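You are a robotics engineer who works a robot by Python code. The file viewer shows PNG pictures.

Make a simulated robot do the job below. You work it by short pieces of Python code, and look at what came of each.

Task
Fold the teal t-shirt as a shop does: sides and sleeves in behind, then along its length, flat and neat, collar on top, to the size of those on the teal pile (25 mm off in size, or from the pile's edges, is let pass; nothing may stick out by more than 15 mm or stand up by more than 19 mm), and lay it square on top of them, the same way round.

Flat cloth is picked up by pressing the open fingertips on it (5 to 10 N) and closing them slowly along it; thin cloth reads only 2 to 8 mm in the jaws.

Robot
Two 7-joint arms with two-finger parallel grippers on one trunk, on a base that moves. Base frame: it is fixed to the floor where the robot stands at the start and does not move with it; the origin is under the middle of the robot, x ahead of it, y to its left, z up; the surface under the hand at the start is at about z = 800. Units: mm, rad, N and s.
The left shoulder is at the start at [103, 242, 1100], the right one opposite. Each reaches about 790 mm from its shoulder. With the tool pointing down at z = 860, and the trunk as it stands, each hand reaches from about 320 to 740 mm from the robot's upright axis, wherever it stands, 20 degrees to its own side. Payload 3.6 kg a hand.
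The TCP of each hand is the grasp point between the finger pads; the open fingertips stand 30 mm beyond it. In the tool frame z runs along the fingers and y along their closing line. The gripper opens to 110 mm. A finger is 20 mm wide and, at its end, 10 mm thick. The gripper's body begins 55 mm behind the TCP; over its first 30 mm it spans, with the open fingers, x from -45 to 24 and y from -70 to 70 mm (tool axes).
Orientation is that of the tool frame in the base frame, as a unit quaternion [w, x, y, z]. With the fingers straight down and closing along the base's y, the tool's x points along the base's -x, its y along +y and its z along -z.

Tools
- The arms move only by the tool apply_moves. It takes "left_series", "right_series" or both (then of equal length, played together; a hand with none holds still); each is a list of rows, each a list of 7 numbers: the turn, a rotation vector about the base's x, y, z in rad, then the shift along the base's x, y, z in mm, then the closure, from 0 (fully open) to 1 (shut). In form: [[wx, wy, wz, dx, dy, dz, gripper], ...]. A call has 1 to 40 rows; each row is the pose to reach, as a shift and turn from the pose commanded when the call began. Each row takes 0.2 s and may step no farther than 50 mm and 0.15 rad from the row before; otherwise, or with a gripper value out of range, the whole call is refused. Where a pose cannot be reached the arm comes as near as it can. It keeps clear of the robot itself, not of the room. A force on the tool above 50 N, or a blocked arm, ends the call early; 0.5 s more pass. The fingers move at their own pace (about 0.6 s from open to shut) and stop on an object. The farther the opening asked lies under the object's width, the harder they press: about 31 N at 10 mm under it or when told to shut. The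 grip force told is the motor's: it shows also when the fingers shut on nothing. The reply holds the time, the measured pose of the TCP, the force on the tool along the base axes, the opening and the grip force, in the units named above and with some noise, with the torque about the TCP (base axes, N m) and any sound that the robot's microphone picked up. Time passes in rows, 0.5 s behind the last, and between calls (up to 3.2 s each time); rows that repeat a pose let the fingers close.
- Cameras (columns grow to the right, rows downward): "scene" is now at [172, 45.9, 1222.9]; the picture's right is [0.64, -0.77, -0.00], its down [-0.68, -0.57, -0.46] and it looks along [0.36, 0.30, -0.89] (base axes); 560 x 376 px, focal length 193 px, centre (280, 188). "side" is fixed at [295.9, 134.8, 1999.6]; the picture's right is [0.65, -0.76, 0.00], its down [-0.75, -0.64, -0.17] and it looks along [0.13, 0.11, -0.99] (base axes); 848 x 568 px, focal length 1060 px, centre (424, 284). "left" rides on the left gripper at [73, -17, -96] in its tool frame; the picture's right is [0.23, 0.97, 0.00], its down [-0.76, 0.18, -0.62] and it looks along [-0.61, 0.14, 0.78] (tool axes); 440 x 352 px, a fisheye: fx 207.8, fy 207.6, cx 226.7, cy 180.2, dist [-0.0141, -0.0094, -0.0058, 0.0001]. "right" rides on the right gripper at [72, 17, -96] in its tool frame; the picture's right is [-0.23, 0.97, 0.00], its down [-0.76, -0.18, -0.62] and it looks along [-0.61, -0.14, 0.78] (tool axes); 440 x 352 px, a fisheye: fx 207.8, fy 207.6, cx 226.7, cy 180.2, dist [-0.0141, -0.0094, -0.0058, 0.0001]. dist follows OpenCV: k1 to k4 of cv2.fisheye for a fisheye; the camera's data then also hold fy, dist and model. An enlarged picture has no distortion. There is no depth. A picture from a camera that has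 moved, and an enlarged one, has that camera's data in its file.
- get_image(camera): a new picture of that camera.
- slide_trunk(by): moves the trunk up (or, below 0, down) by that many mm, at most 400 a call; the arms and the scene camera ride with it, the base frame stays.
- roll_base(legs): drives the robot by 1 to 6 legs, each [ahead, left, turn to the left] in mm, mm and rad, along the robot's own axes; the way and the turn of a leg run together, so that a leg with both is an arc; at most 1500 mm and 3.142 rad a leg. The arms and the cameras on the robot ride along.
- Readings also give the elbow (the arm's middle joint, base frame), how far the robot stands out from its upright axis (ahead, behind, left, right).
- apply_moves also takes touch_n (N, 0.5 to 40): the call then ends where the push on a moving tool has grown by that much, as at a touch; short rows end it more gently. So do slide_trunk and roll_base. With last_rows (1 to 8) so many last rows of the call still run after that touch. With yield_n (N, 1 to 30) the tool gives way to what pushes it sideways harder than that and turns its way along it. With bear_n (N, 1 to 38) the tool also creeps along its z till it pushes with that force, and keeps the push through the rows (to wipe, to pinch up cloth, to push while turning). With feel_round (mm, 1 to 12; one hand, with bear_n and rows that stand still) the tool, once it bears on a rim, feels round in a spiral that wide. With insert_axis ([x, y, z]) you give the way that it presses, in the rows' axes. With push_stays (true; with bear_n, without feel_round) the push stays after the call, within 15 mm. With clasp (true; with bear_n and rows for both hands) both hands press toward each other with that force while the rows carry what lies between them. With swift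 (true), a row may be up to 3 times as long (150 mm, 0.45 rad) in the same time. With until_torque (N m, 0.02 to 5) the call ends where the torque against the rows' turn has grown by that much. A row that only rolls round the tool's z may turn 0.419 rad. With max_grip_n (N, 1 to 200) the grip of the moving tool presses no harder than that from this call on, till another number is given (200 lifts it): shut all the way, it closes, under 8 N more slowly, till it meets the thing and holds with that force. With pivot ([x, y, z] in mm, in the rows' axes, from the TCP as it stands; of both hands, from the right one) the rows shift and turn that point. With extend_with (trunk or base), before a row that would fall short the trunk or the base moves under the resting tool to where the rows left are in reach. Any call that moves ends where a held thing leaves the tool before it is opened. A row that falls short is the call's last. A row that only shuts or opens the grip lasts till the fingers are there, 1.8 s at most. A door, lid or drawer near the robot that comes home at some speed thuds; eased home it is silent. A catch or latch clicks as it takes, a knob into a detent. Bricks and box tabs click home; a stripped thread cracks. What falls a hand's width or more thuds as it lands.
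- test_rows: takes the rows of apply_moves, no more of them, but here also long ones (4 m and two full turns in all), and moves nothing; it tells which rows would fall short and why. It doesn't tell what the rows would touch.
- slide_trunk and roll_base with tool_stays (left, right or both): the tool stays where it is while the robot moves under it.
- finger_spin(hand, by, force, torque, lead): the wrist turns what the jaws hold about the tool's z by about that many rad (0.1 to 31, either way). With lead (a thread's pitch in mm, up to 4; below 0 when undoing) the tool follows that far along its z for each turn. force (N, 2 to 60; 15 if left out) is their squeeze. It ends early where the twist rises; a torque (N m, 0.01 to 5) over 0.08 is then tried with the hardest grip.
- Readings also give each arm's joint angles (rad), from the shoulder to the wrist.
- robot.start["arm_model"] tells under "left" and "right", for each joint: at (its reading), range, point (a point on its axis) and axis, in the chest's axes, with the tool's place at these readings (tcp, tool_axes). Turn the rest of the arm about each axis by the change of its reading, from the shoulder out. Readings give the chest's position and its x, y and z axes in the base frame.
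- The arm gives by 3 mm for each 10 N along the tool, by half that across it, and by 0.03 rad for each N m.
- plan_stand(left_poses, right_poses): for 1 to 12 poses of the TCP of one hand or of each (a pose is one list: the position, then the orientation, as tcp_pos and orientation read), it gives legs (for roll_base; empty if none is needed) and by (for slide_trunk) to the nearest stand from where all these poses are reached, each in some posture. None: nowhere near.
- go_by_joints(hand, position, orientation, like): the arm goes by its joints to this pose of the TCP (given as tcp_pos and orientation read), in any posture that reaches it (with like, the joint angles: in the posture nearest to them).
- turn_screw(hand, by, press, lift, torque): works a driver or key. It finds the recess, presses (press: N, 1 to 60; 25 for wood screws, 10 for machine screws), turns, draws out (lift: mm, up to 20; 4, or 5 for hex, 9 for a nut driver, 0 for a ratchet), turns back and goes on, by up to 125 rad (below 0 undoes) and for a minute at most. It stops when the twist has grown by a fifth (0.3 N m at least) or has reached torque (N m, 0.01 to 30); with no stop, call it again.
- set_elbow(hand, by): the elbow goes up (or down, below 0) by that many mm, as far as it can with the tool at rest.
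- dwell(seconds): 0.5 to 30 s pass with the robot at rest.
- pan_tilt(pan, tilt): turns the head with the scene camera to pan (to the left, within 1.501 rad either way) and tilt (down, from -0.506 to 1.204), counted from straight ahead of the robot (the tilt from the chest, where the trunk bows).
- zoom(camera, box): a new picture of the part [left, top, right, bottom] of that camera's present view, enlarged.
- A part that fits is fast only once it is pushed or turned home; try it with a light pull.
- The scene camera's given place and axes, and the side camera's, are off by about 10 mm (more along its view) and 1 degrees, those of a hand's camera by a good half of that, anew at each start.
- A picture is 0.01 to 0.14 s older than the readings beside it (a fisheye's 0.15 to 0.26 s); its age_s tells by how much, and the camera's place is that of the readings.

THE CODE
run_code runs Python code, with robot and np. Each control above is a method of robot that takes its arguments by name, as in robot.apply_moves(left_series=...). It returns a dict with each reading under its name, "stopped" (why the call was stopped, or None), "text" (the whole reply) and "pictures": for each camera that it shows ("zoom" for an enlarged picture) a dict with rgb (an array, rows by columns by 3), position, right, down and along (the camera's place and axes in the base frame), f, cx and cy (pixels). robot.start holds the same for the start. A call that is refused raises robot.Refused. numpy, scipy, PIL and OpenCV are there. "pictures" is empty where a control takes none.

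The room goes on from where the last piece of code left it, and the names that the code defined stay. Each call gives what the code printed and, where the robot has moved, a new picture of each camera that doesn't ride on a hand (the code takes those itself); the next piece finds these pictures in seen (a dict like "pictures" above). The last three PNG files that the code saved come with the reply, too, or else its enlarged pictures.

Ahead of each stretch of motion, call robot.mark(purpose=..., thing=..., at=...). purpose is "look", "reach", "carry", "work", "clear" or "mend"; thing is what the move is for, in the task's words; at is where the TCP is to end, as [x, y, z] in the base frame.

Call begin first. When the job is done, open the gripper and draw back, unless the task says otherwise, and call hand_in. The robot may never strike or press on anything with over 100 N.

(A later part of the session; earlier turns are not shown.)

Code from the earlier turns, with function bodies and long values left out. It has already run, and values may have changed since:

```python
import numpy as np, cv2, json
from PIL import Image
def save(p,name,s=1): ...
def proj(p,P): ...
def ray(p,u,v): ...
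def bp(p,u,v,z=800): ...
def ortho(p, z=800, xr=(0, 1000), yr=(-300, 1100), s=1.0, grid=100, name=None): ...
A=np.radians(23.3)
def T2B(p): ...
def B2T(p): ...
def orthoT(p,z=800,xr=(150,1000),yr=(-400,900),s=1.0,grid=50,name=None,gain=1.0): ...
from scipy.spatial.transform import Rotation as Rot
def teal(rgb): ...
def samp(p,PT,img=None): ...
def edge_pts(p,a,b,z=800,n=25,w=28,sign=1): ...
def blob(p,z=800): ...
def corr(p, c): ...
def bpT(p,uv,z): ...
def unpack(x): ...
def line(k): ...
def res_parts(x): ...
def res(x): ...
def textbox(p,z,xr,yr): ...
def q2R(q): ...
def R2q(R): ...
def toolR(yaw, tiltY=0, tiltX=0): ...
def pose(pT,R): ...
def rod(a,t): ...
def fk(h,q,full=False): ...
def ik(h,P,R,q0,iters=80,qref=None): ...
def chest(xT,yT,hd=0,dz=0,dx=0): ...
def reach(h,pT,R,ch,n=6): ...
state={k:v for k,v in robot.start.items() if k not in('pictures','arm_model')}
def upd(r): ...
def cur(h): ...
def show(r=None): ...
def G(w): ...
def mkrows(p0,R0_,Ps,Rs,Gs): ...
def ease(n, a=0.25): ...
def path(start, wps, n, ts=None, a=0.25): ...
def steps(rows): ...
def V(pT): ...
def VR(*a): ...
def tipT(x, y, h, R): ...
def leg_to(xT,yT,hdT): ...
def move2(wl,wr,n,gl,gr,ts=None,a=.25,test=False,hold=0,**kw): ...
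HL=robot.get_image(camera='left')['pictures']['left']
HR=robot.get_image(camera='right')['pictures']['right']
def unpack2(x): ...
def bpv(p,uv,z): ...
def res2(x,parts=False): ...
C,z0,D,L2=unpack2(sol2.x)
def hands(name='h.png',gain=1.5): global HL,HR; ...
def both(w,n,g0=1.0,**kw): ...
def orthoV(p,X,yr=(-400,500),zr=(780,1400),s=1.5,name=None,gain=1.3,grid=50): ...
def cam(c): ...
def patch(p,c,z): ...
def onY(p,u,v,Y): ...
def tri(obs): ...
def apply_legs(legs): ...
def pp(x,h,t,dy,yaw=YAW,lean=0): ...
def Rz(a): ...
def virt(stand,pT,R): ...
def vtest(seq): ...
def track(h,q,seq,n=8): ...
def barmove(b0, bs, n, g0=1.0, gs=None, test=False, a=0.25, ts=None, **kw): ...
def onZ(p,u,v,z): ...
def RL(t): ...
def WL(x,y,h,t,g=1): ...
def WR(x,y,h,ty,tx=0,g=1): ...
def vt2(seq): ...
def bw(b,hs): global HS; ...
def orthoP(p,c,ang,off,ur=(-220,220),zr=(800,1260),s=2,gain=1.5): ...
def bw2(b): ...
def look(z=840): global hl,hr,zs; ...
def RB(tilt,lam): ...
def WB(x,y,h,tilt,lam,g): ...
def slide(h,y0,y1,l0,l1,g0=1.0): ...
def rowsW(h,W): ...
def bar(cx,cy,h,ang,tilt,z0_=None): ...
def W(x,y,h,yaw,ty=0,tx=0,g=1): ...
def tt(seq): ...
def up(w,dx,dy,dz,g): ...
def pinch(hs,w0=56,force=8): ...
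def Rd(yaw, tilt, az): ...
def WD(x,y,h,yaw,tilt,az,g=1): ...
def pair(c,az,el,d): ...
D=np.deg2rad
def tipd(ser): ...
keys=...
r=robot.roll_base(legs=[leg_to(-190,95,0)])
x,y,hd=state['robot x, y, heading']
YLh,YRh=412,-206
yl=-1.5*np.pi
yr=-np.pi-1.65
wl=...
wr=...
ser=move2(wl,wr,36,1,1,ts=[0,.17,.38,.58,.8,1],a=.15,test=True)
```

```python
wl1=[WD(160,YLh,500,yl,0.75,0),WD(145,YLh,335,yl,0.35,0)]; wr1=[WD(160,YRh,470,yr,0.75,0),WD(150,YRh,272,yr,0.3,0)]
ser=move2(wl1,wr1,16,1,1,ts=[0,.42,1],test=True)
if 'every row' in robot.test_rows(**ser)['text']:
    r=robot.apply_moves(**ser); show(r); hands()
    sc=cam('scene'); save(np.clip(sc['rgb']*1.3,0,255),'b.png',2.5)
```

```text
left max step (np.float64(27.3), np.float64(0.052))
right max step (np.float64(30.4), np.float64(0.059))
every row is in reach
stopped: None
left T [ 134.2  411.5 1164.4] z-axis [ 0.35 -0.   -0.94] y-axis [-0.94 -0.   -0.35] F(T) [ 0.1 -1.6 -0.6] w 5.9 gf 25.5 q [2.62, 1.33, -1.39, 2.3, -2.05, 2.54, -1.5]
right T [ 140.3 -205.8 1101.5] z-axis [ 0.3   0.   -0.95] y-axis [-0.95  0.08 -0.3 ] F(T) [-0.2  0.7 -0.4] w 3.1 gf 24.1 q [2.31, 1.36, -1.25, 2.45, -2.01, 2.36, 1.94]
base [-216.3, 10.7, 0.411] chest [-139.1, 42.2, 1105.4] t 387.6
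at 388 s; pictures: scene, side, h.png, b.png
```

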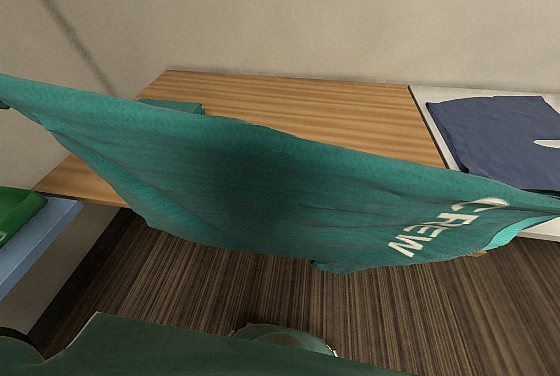

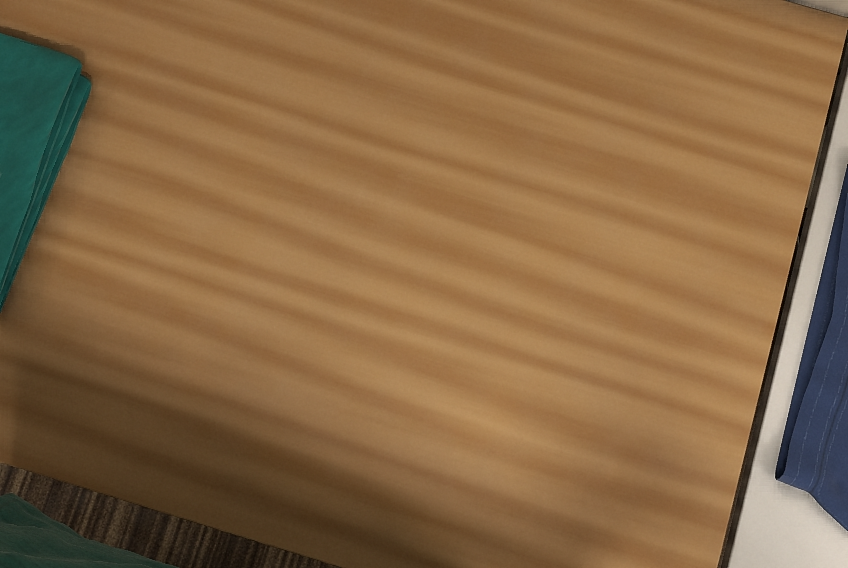

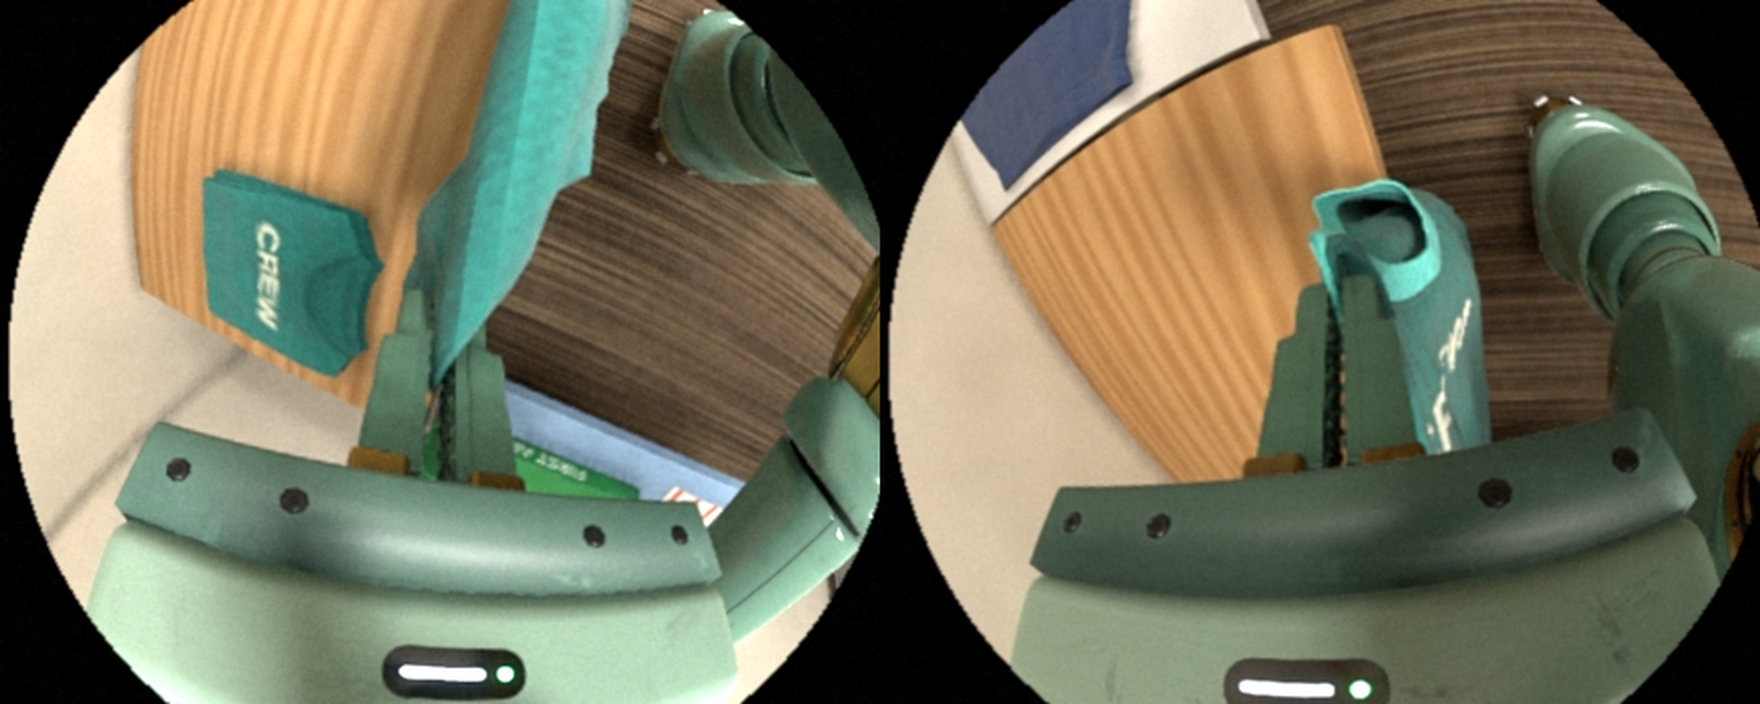

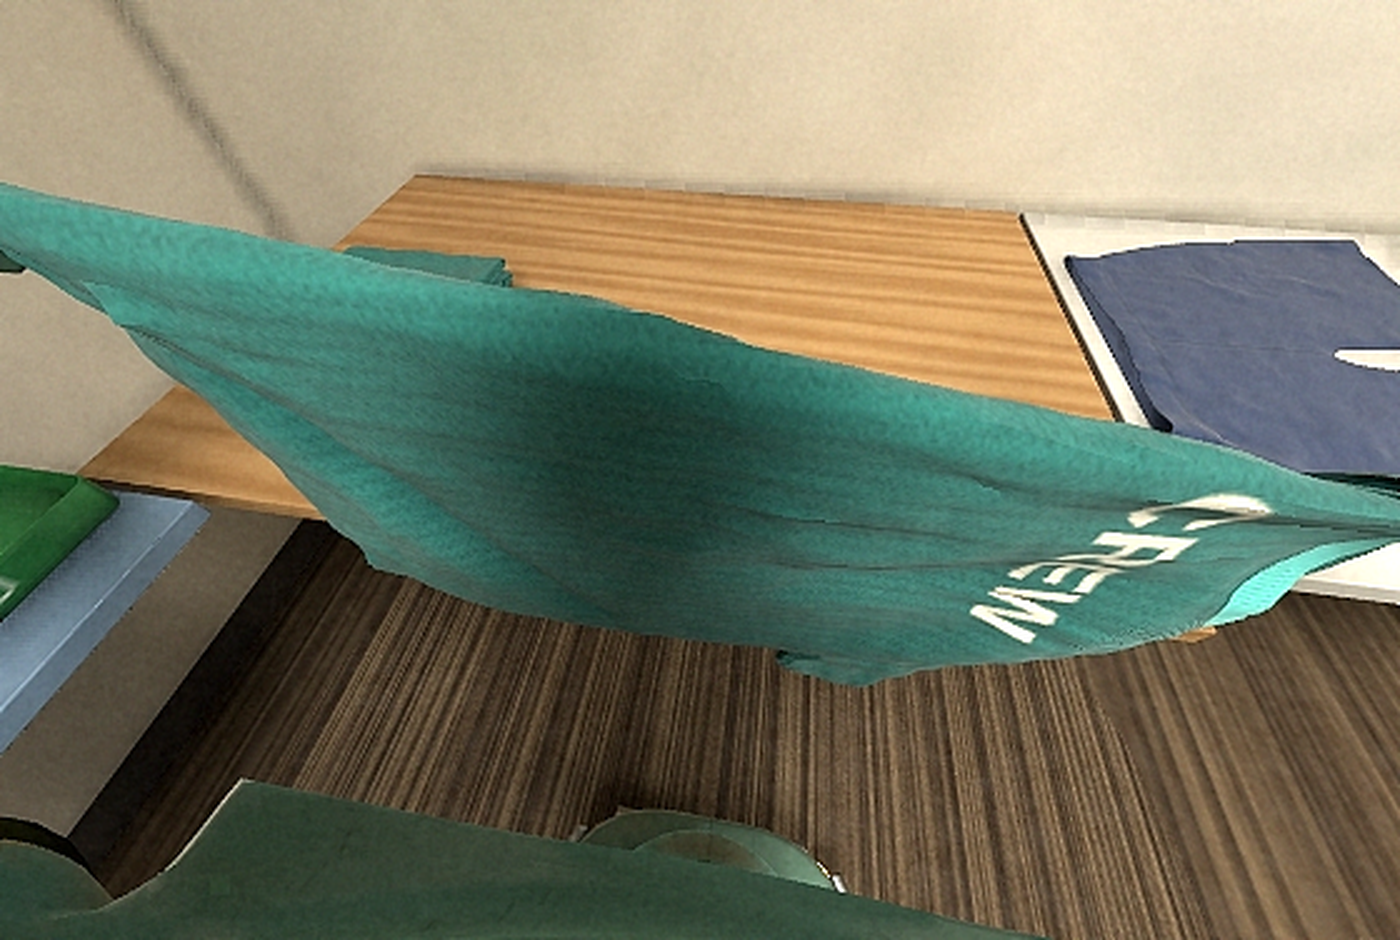

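```python
wl=[WD(320,YLh,315,yl,0.55,0),WD(470,YLh,185,yl,0.75,0),WD(568,YLh,28,yl,0.9,0)]
wr=[WD(292,YRh,252,yr,0.5,0),WD(415,YRh,148,yr,0.65,0),WD(503,YRh,24,yr,0.7,0)]
ser=move2(wl,wr,22,1,1,ts=[0,.33,.68,1],a=.2,test=True)
if 'every row' in robot.test_rows(**ser)['text']:
    r=robot.apply_moves(**ser); show(r); hands()
    sc=cam('scene'); save(np.clip(sc['rgb']*1.3,0,255),'b.png',2.5)
    sd=cam('side'); orthoT(sd,805,(150,650),(-320,500),1.8,50,'o.png',1.5)
```

```text
left max step (np.float64(32.6), np.float64(0.032))
right max step (np.float64(26.2), np.float64(0.031))
every row is in reach
stopped: None
left T [544.2 412.2 847.3] z-axis [ 0.78 -0.   -0.63] y-axis [-0.63 -0.   -0.78] F(T) [-0.6 -0.8 -0.1] w 5.9 gf 25.2 q [1.46, 0.77, -1.45, 1.31, -2.66, 0.8, -0.87]
right T [ 483.2 -206.4  848.6] z-axis [ 0.64  0.   -0.77] y-axis [-0.76  0.07 -0.64] F(T) [-0.8 -0.3  0.4] w 3.1 gf 23.9 q [1.53, 0.87, -1.51, 1.56, -2.58, 1.09, 2.27]
base [-216.3, 10.7, 0.411] chest [-139.0, 42.4, 1105.1] t 393.7
at 394 s; pictures: scene, side, h.png, b.png, o.png
```

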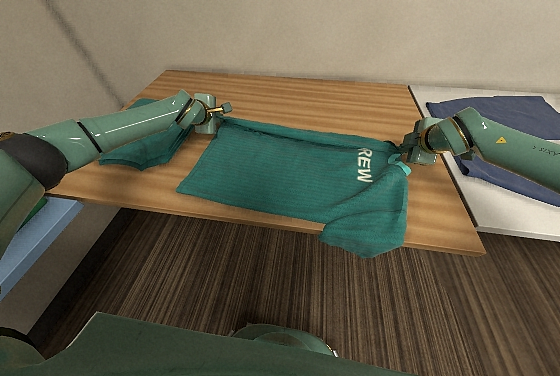

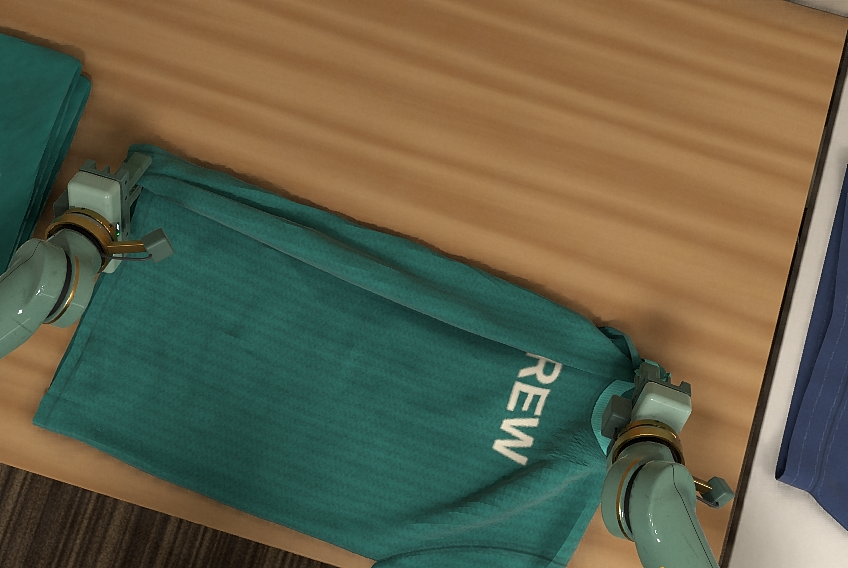

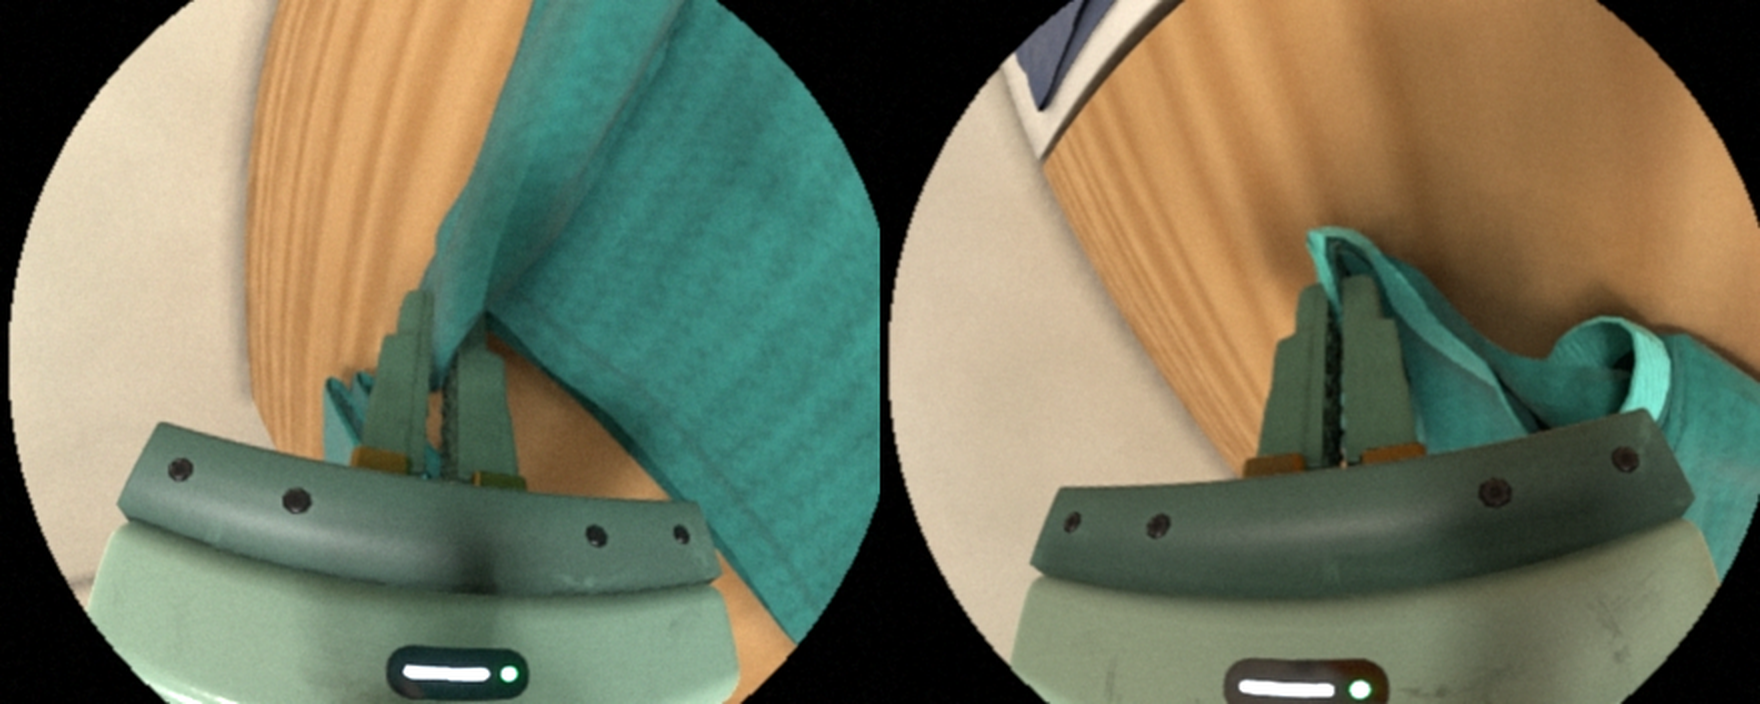

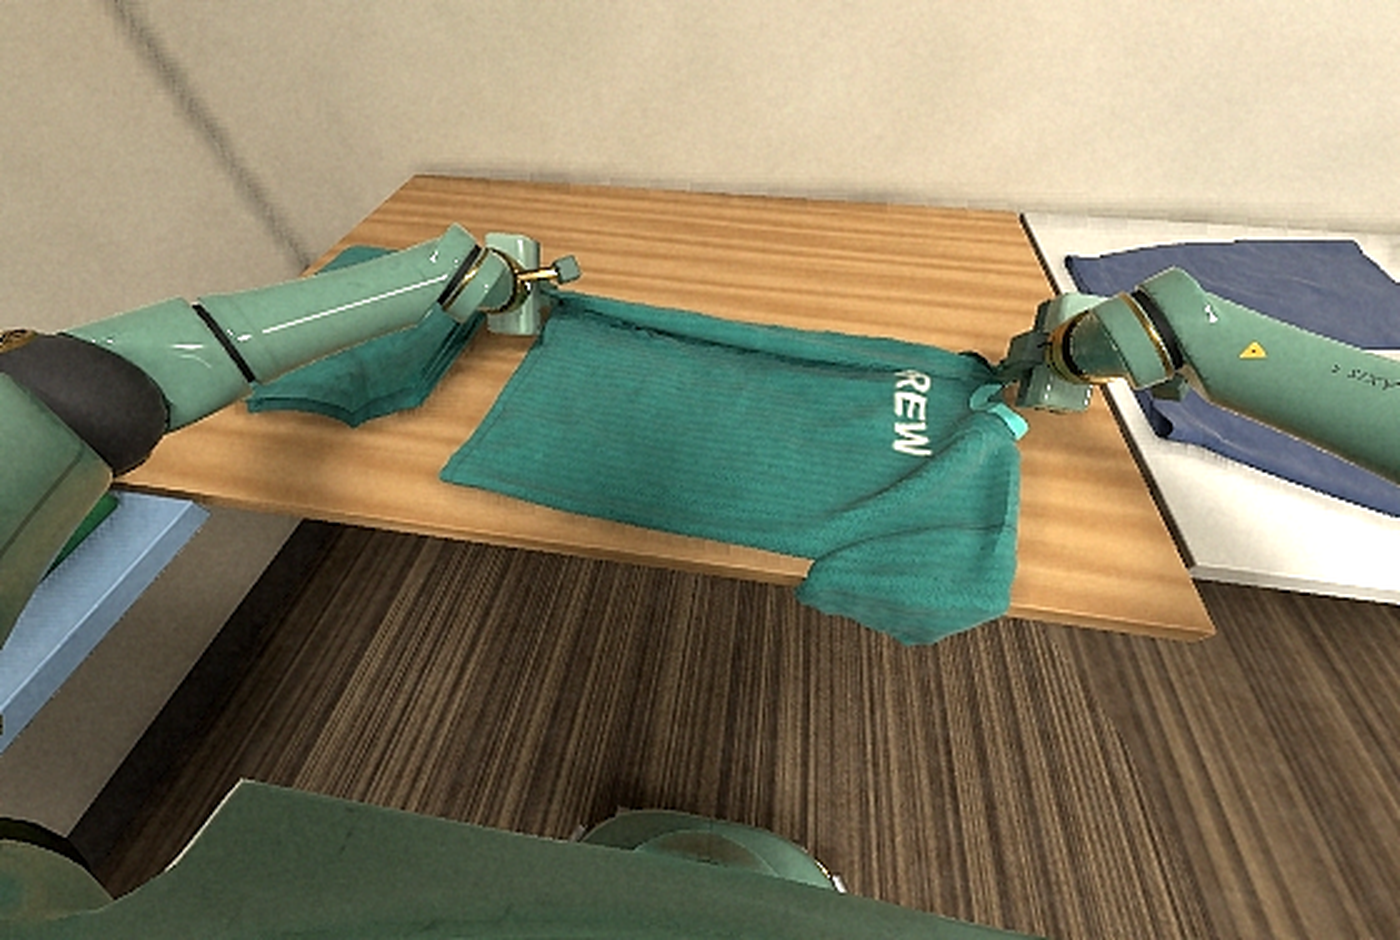

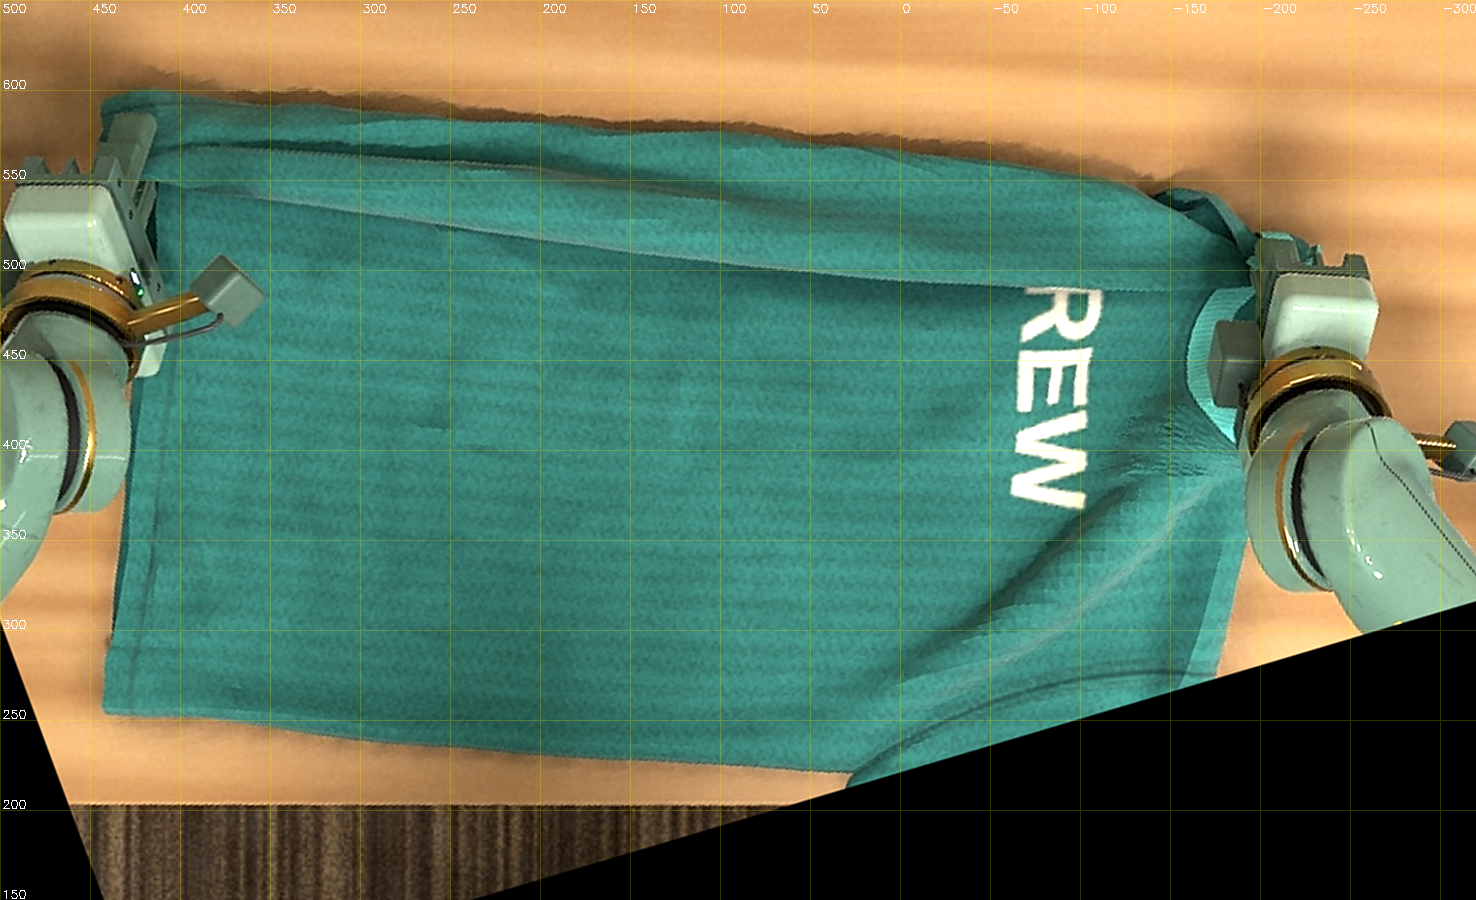

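```python
show()
zs=corr(robot.zoom(camera='scene',box=[300,130,440,270])['pictures']['zoom'],C['scene'])
save(np.clip(zs['rgb']*1.5,0,255),'z.png',2)
zd=robot.zoom(camera='side',box=[400,300,700,568])['pictures']['zoom']; save(np.clip(zd['rgb']*1.6,0,255),'a.png',1.5)
save(np.clip(HR['rgb']*1.6,0,255),'b.png',3)
```

```text
left T [544.2 412.2 847.3] z-axis [ 0.78 -0.   -0.63] y-axis [-0.63 -0.   -0.78] F(T) [-0.6 -0.8 -0.1] w 5.9 gf 25.2 q [1.46, 0.77, -1.45, 1.31, -2.66, 0.8, -0.87]
right T [ 483.2 -206.4  848.6] z-axis [ 0.64  0.   -0.77] y-axis [-0.76  0.07 -0.64] F(T) [-0.8 -0.3  0.4] w 3.1 gf 23.9 q [1.53, 0.87, -1.51, 1.56, -2.58, 1.09, 2.27]
base [-216.3, 10.7, 0.411] chest [-139.0, 42.4, 1105.1] t 393.7
at 394 s; pictures: z.png, a.png, b.png
```

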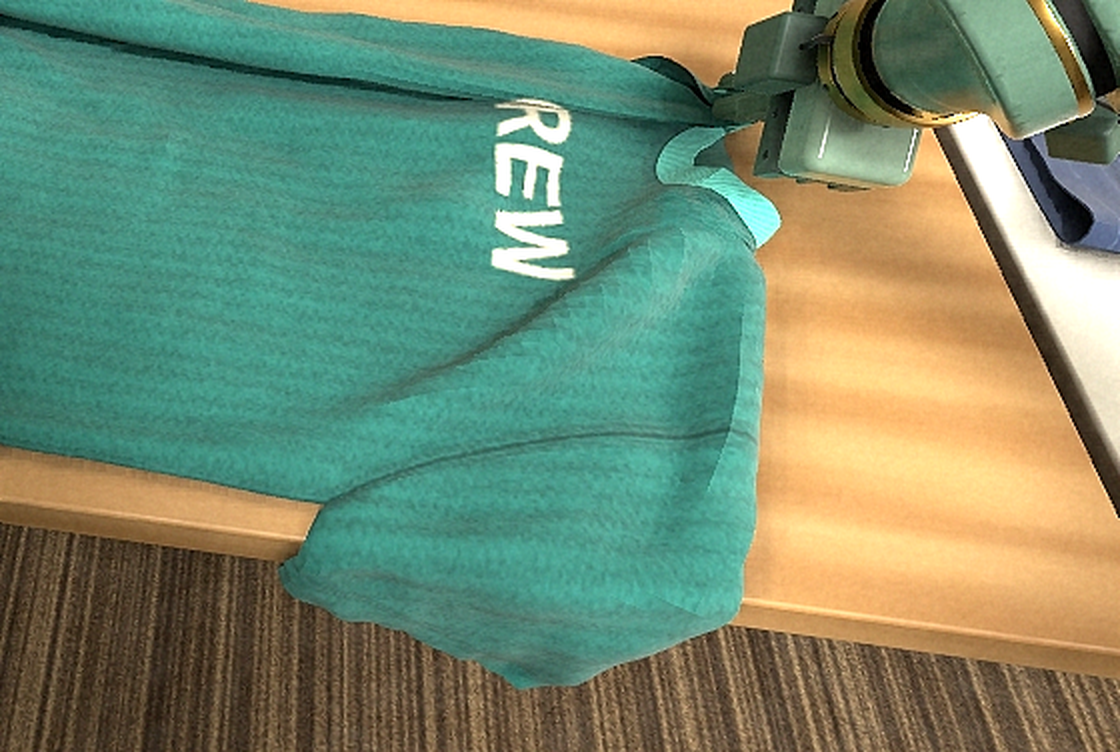

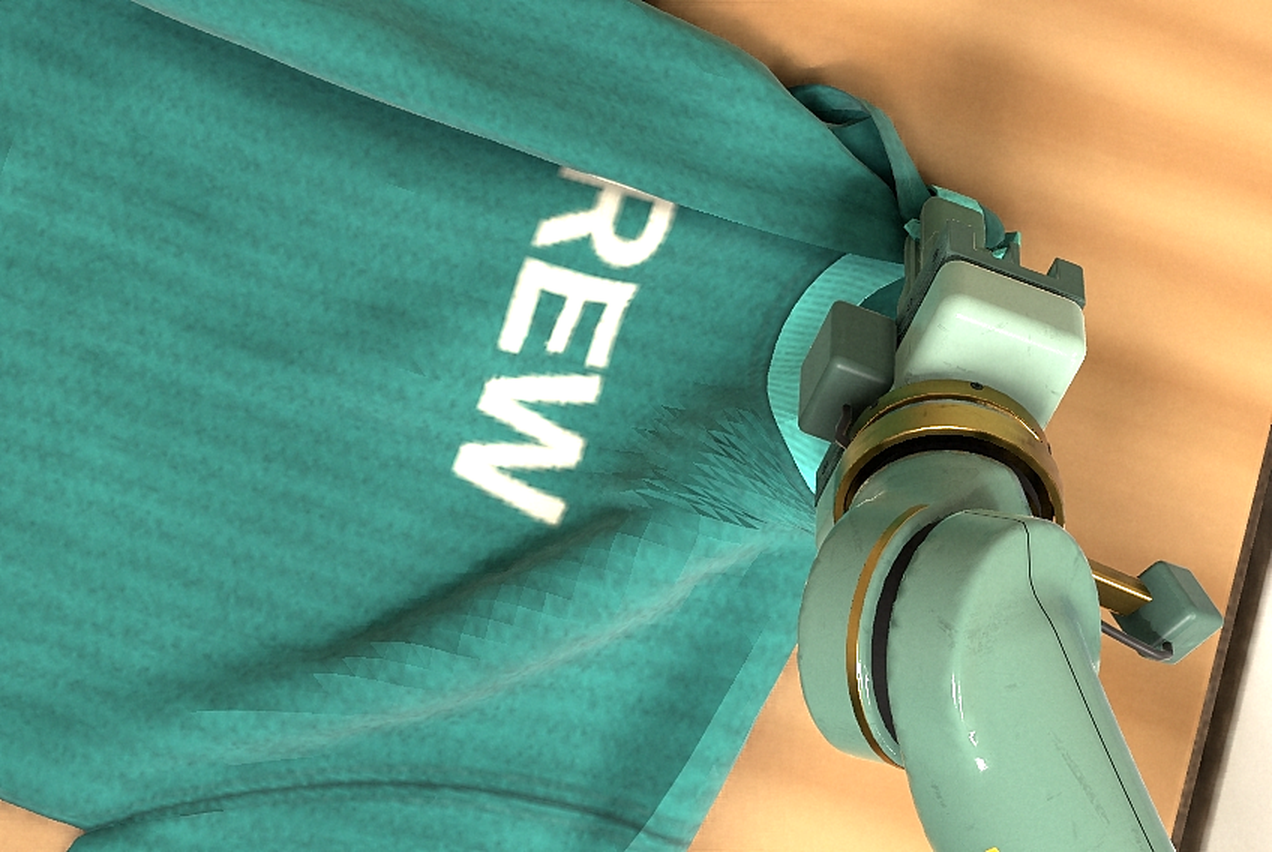

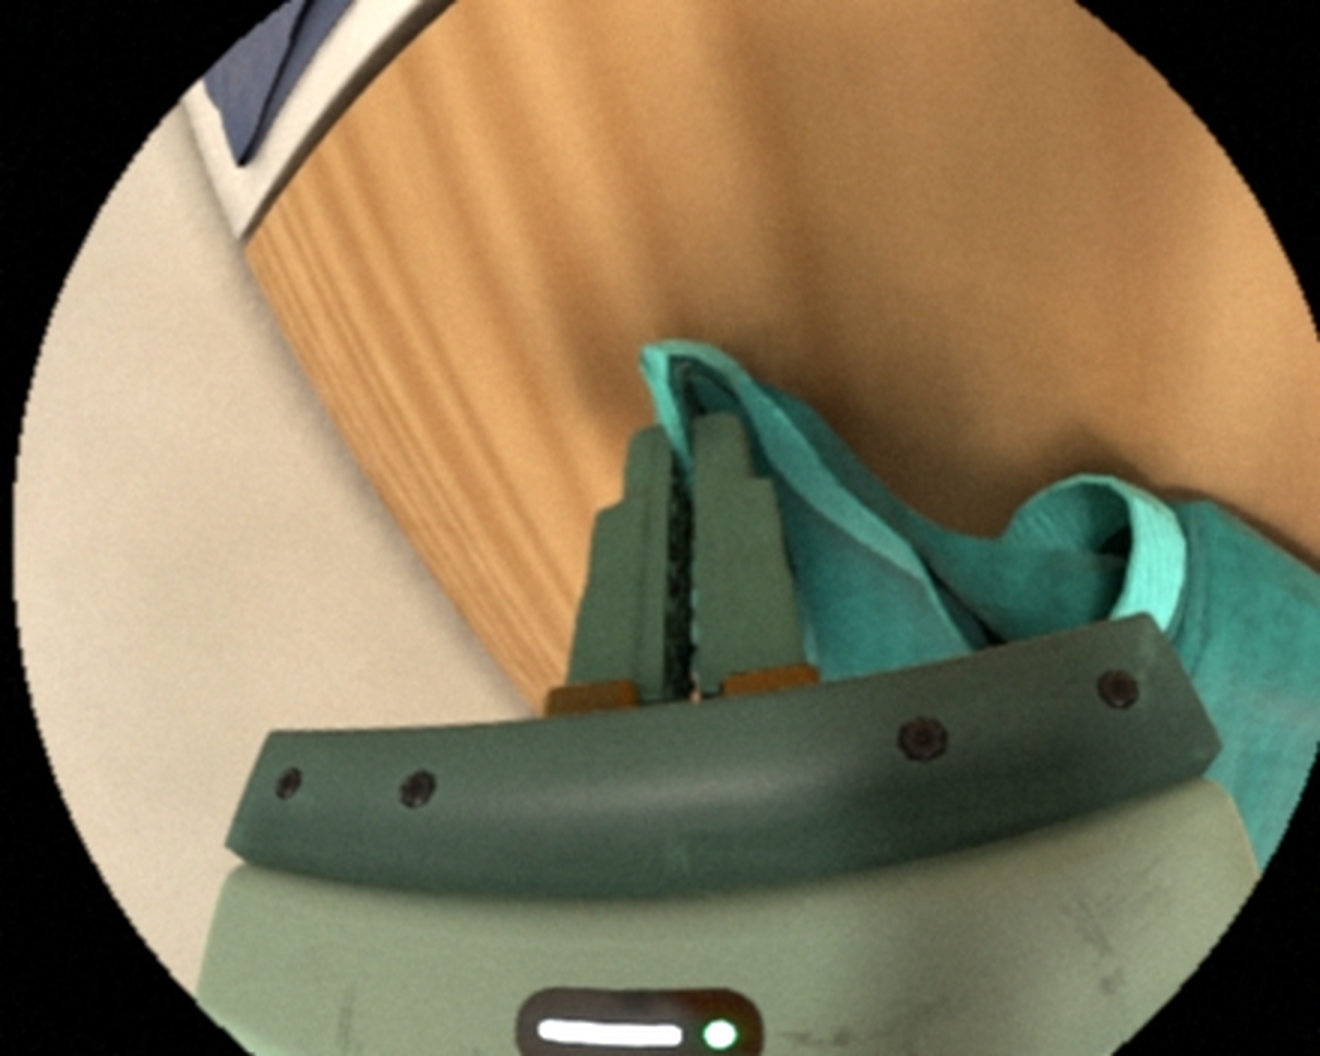

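```python
yl=-1.5*np.pi
wl=[WD(566,414,40,yl,0.88,0,G(32)),WD(540,420,95,yl,0.7,0,G(45)),WD(440,418,110,yl-0.04,0.3,0,G(56)),WD(368,414,65,yl-0.08,0,0,G(56))]
wr=[WD(503,-209,38,yr,0.7,0,G(32)),WD(485,-215,95,yr,0.55,0,G(45)),WD(410,-195,110,yl-0.03,0.25,0,G(56)),WD(352,-178,65,yl,0,0,G(56))]
ser=move2(wl,wr,18,1,1,ts=[0,.2,.42,.72,1],a=.2,test=True)
if 'every row' in robot.test_rows(**ser)['text']:
    robot.mark(purpose='reach',thing='fold line of the teal t-shirt, at shoulder and hem',at=T2B(WD(352,-178,0,yl,0,0)[0]).tolist())
    r=robot.apply_moves(**ser); show(r); hands()
    hl=corr(HL,C['left']); hr=corr(HR,C['right'])
    a=orthoT(hl,806,(230,470),(330,490),3.5,25,None,1.5); b=orthoT(hr,806,(230,470),(-260,-100),3.5,25,None,1.5)
    Image.fromarray(np.hstack([a,b])).save('o.png')
```

```text
left max step (np.float64(23.2), np.float64(0.087))
right max step (np.float64(22.2), np.float64(0.066))
every row is in reach
stopped: None
left T [368.  414.6 896.1] z-axis [ 0.  0. -1.] y-axis [-1.    0.08 -0.  ] F(T) [-0.2  0.3  0.5] w 55.8 gf 0.1 q [1.86, 0.91, -1.7, 1.56, -2.09, 1.79, -1.56]
right T [ 352.4 -178.1  895.5] z-axis [-0. -0. -1.] y-axis [-1.  0.  0.] F(T) [-0.1 -0.2 -0.1] w 56.2 gf 0.0 q [1.83, 0.87, -1.65, 1.68, -2.14, 1.83, 1.81]
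base [-216.3, 10.7, 0.411] chest [-139.0, 42.3, 1105.4] t 398.3
at 398 s; pictures: scene, side, h.png, o.png
```

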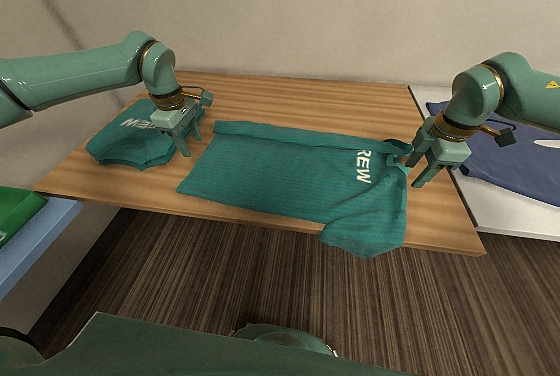

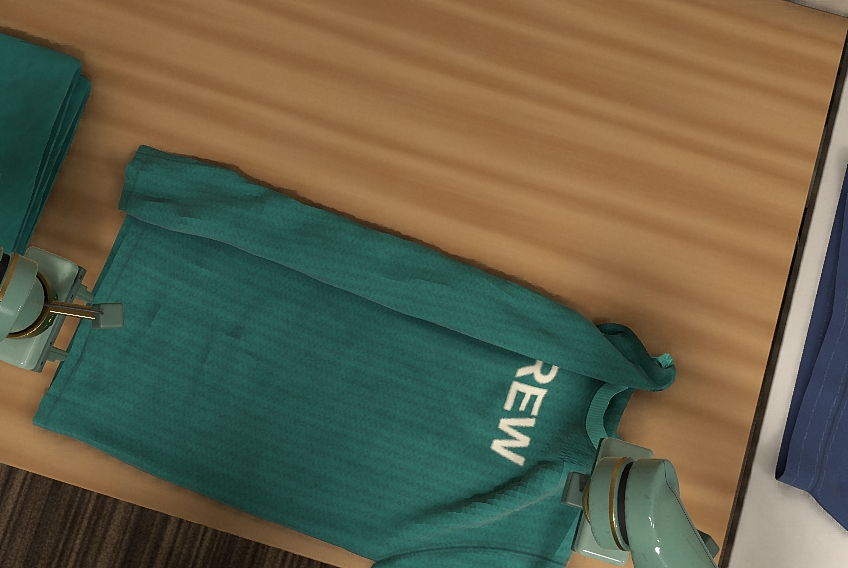

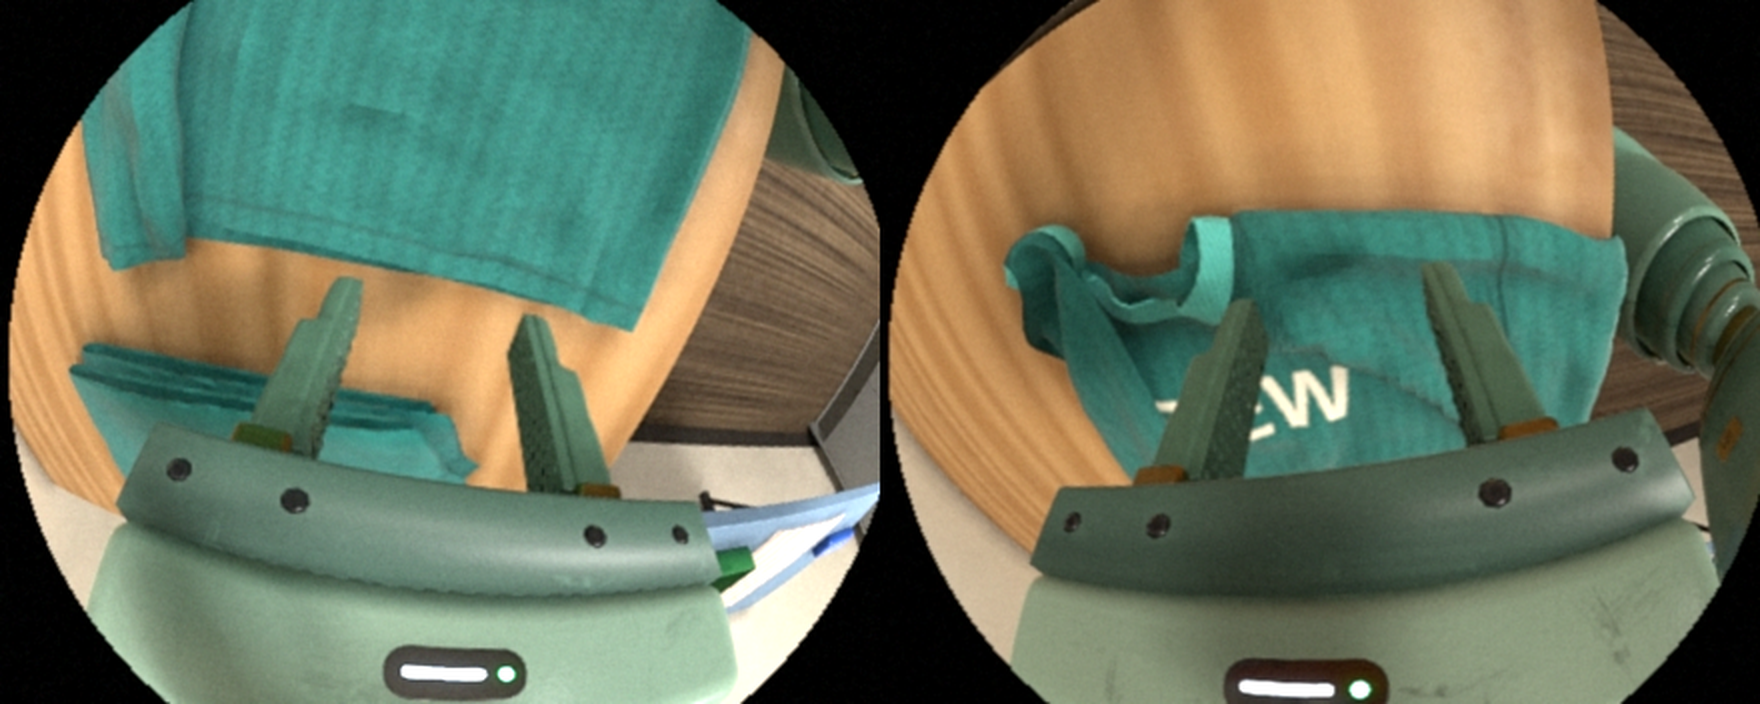

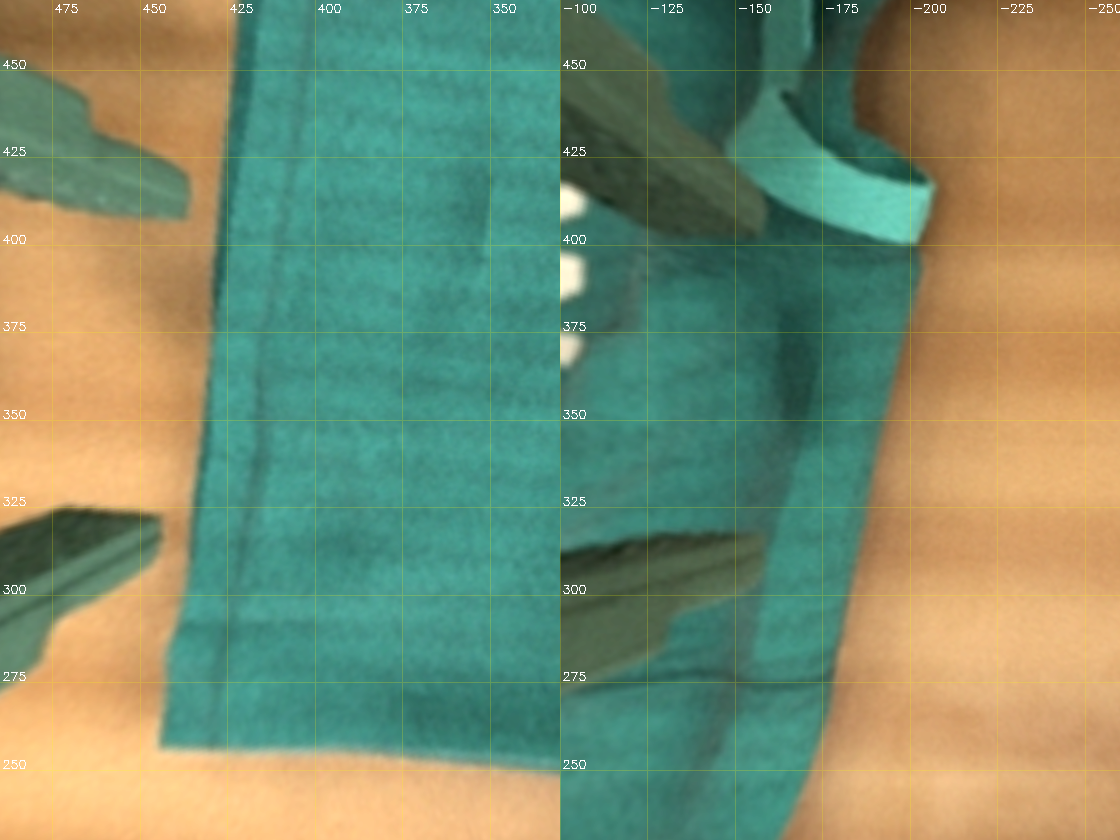

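```python
r=move2([WD(369,412.5,5,yl-0.08,0,0,G(56))],[WD(353,-175,7,yl+0.07,0,0,G(56))],5,G(56),G(56),a=.4)
r=pinch(['left','right'],56); hands()
```

```text
left max step (np.float64(16.7), np.float64(0.001))
right max step (np.float64(16.0), np.float64(0.02))
stopped: None
left T [369.3 412.1 836.3] z-axis [ 0.  0. -1.] y-axis [-1.    0.08 -0.  ] F(T) [-0.2  0.2  0.4] w 55.8 gf 0.0 q [1.73, 0.88, -1.7, 1.53, -2.11, 1.66, -1.5]
right T [ 352.7 -175.   837.7] z-axis [ 0. -0. -1.] y-axis [-1.   -0.07 -0.  ] F(T) [-0.1 -0.2  0.2] w 56.2 gf 0.1 q [1.7, 0.85, -1.66, 1.65, -2.17, 1.7, 1.81]
base [-216.3, 10.7, 0.411] chest [-139.0, 42.3, 1105.4] t 399.8
stopped: None
left T [369.4 411.8 828.9] z-axis [ 0.01  0.   -1.  ] y-axis [-1.    0.08 -0.01] F(T) [1.2 1.  7.8] w 3.5 gf 28.2 q [1.71, 0.88, -1.7, 1.53, -2.11, 1.63, -1.49]
right T [ 352.8 -174.4  832.7] z-axis [ 0.01  0.   -1.  ] y-axis [-1.   -0.07 -0.01] F(T) [ 1.5 -0.5  7.3] w 4.7 gf 23.9 q [1.69, 0.85, -1.66, 1.65, -2.17, 1.68, 1.81]
base [-216.3, 10.7, 0.411] chest [-139.9, 41.9, 1105.6] t 404.6
at 405 s; pictures: scene, side, h.png
```

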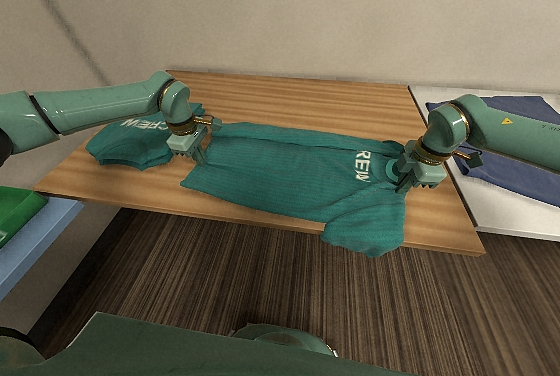

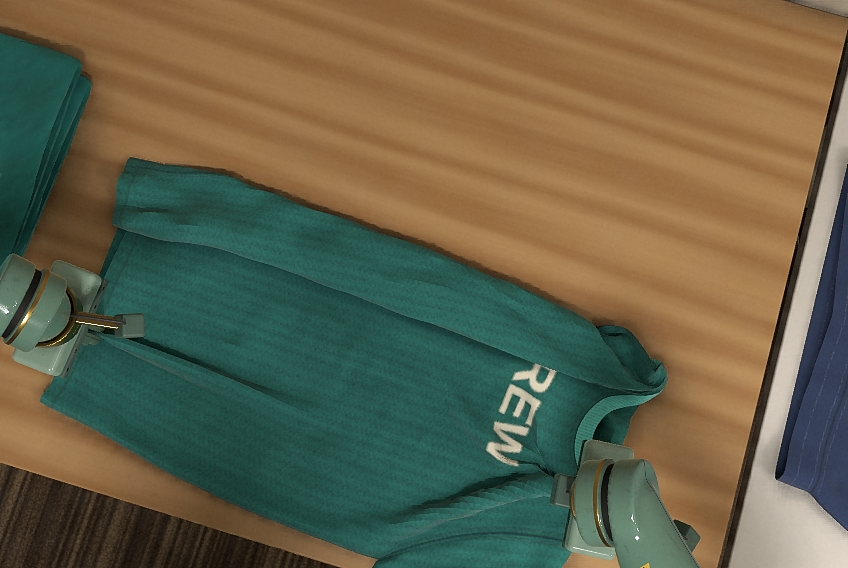

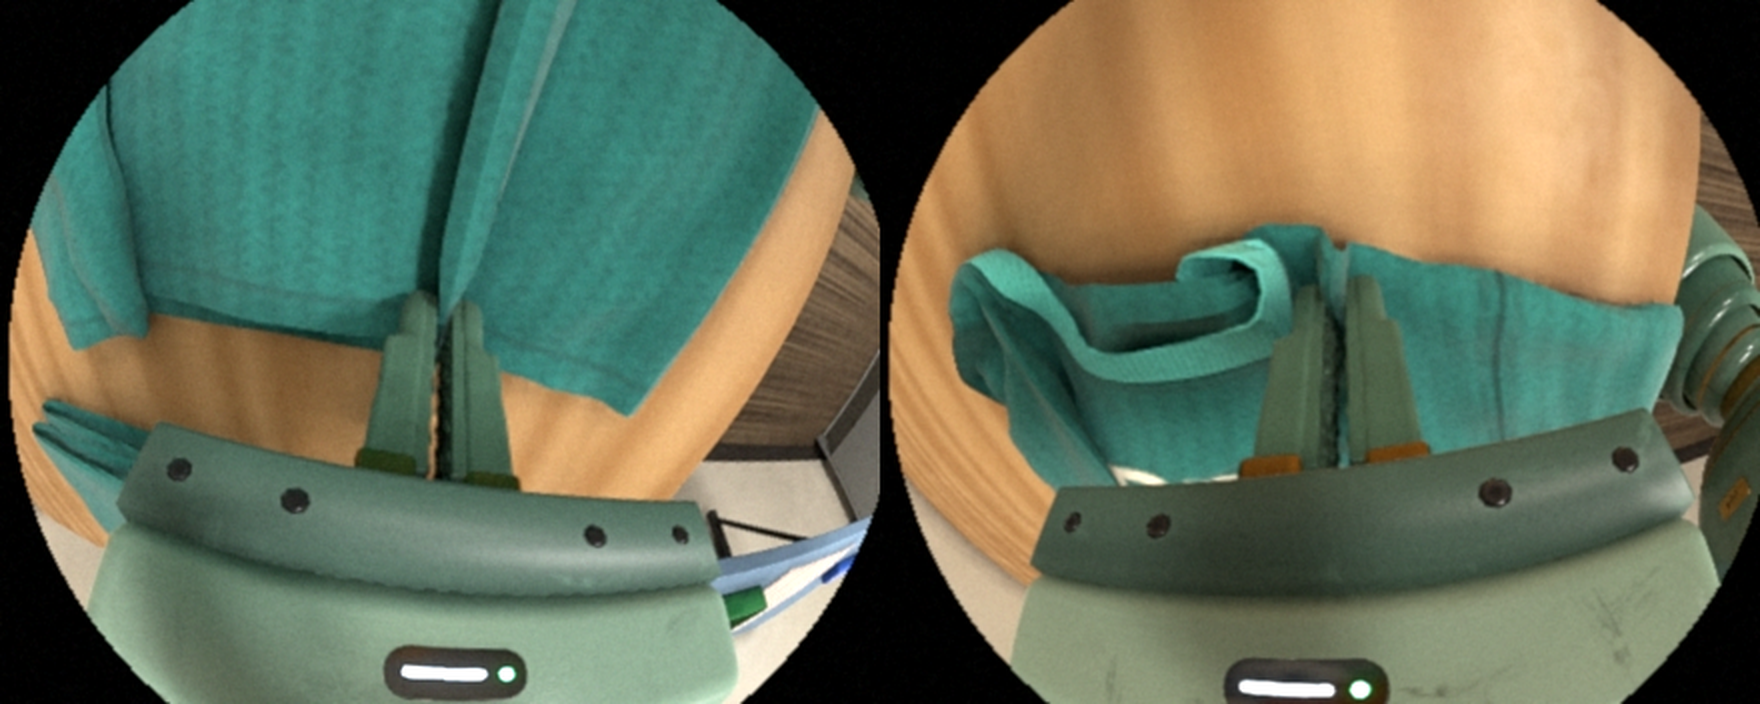

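```python
robot.mark(purpose='work',thing='teal t-shirt: lift it by the fold line to lay it face down',at=T2B([180,412,1330]).tolist())
r=move2([WD(369,414,95,yl-0.06,0.1,0)],[WD(355,-181,95,yl+0.05,0.1,0)],7,1,1,a=.4); hands()
zs=corr(robot.zoom(camera='scene',box=[150,90,270,210])['pictures']['zoom'],C['scene']); save(np.clip(zs['rgb']*1.5,0,255),'z.png',2)
save(np.clip(HL['rgb']*1.6,0,255),'b.png',3)
```

```text
left max step (np.float64(19.3), np.float64(0.019))
right max step (np.float64(18.6), np.float64(0.019))
stopped: None
left T [365.5 414.2 922.4] z-axis [ 0.09 -0.   -1.  ] y-axis [-0.99  0.06 -0.09] F(T) [ 0.  -0.2 -0.4] w 3.5 gf 28.2 q [1.9, 0.96, -1.67, 1.66, -2.13, 1.78, -1.49]
right T [ 352.4 -181.4  921.7] z-axis [ 0.09  0.   -1.  ] y-axis [-0.99 -0.05 -0.09] F(T) [ 0.   0.  -0.5] w 4.7 gf 24.2 q [1.86, 0.92, -1.61, 1.76, -2.18, 1.82, 1.8]
base [-216.3, 10.7, 0.411] chest [-138.9, 42.2, 1105.3] t 406.6
at 407 s; pictures: scene, side, h.png, z.png, b.png
```

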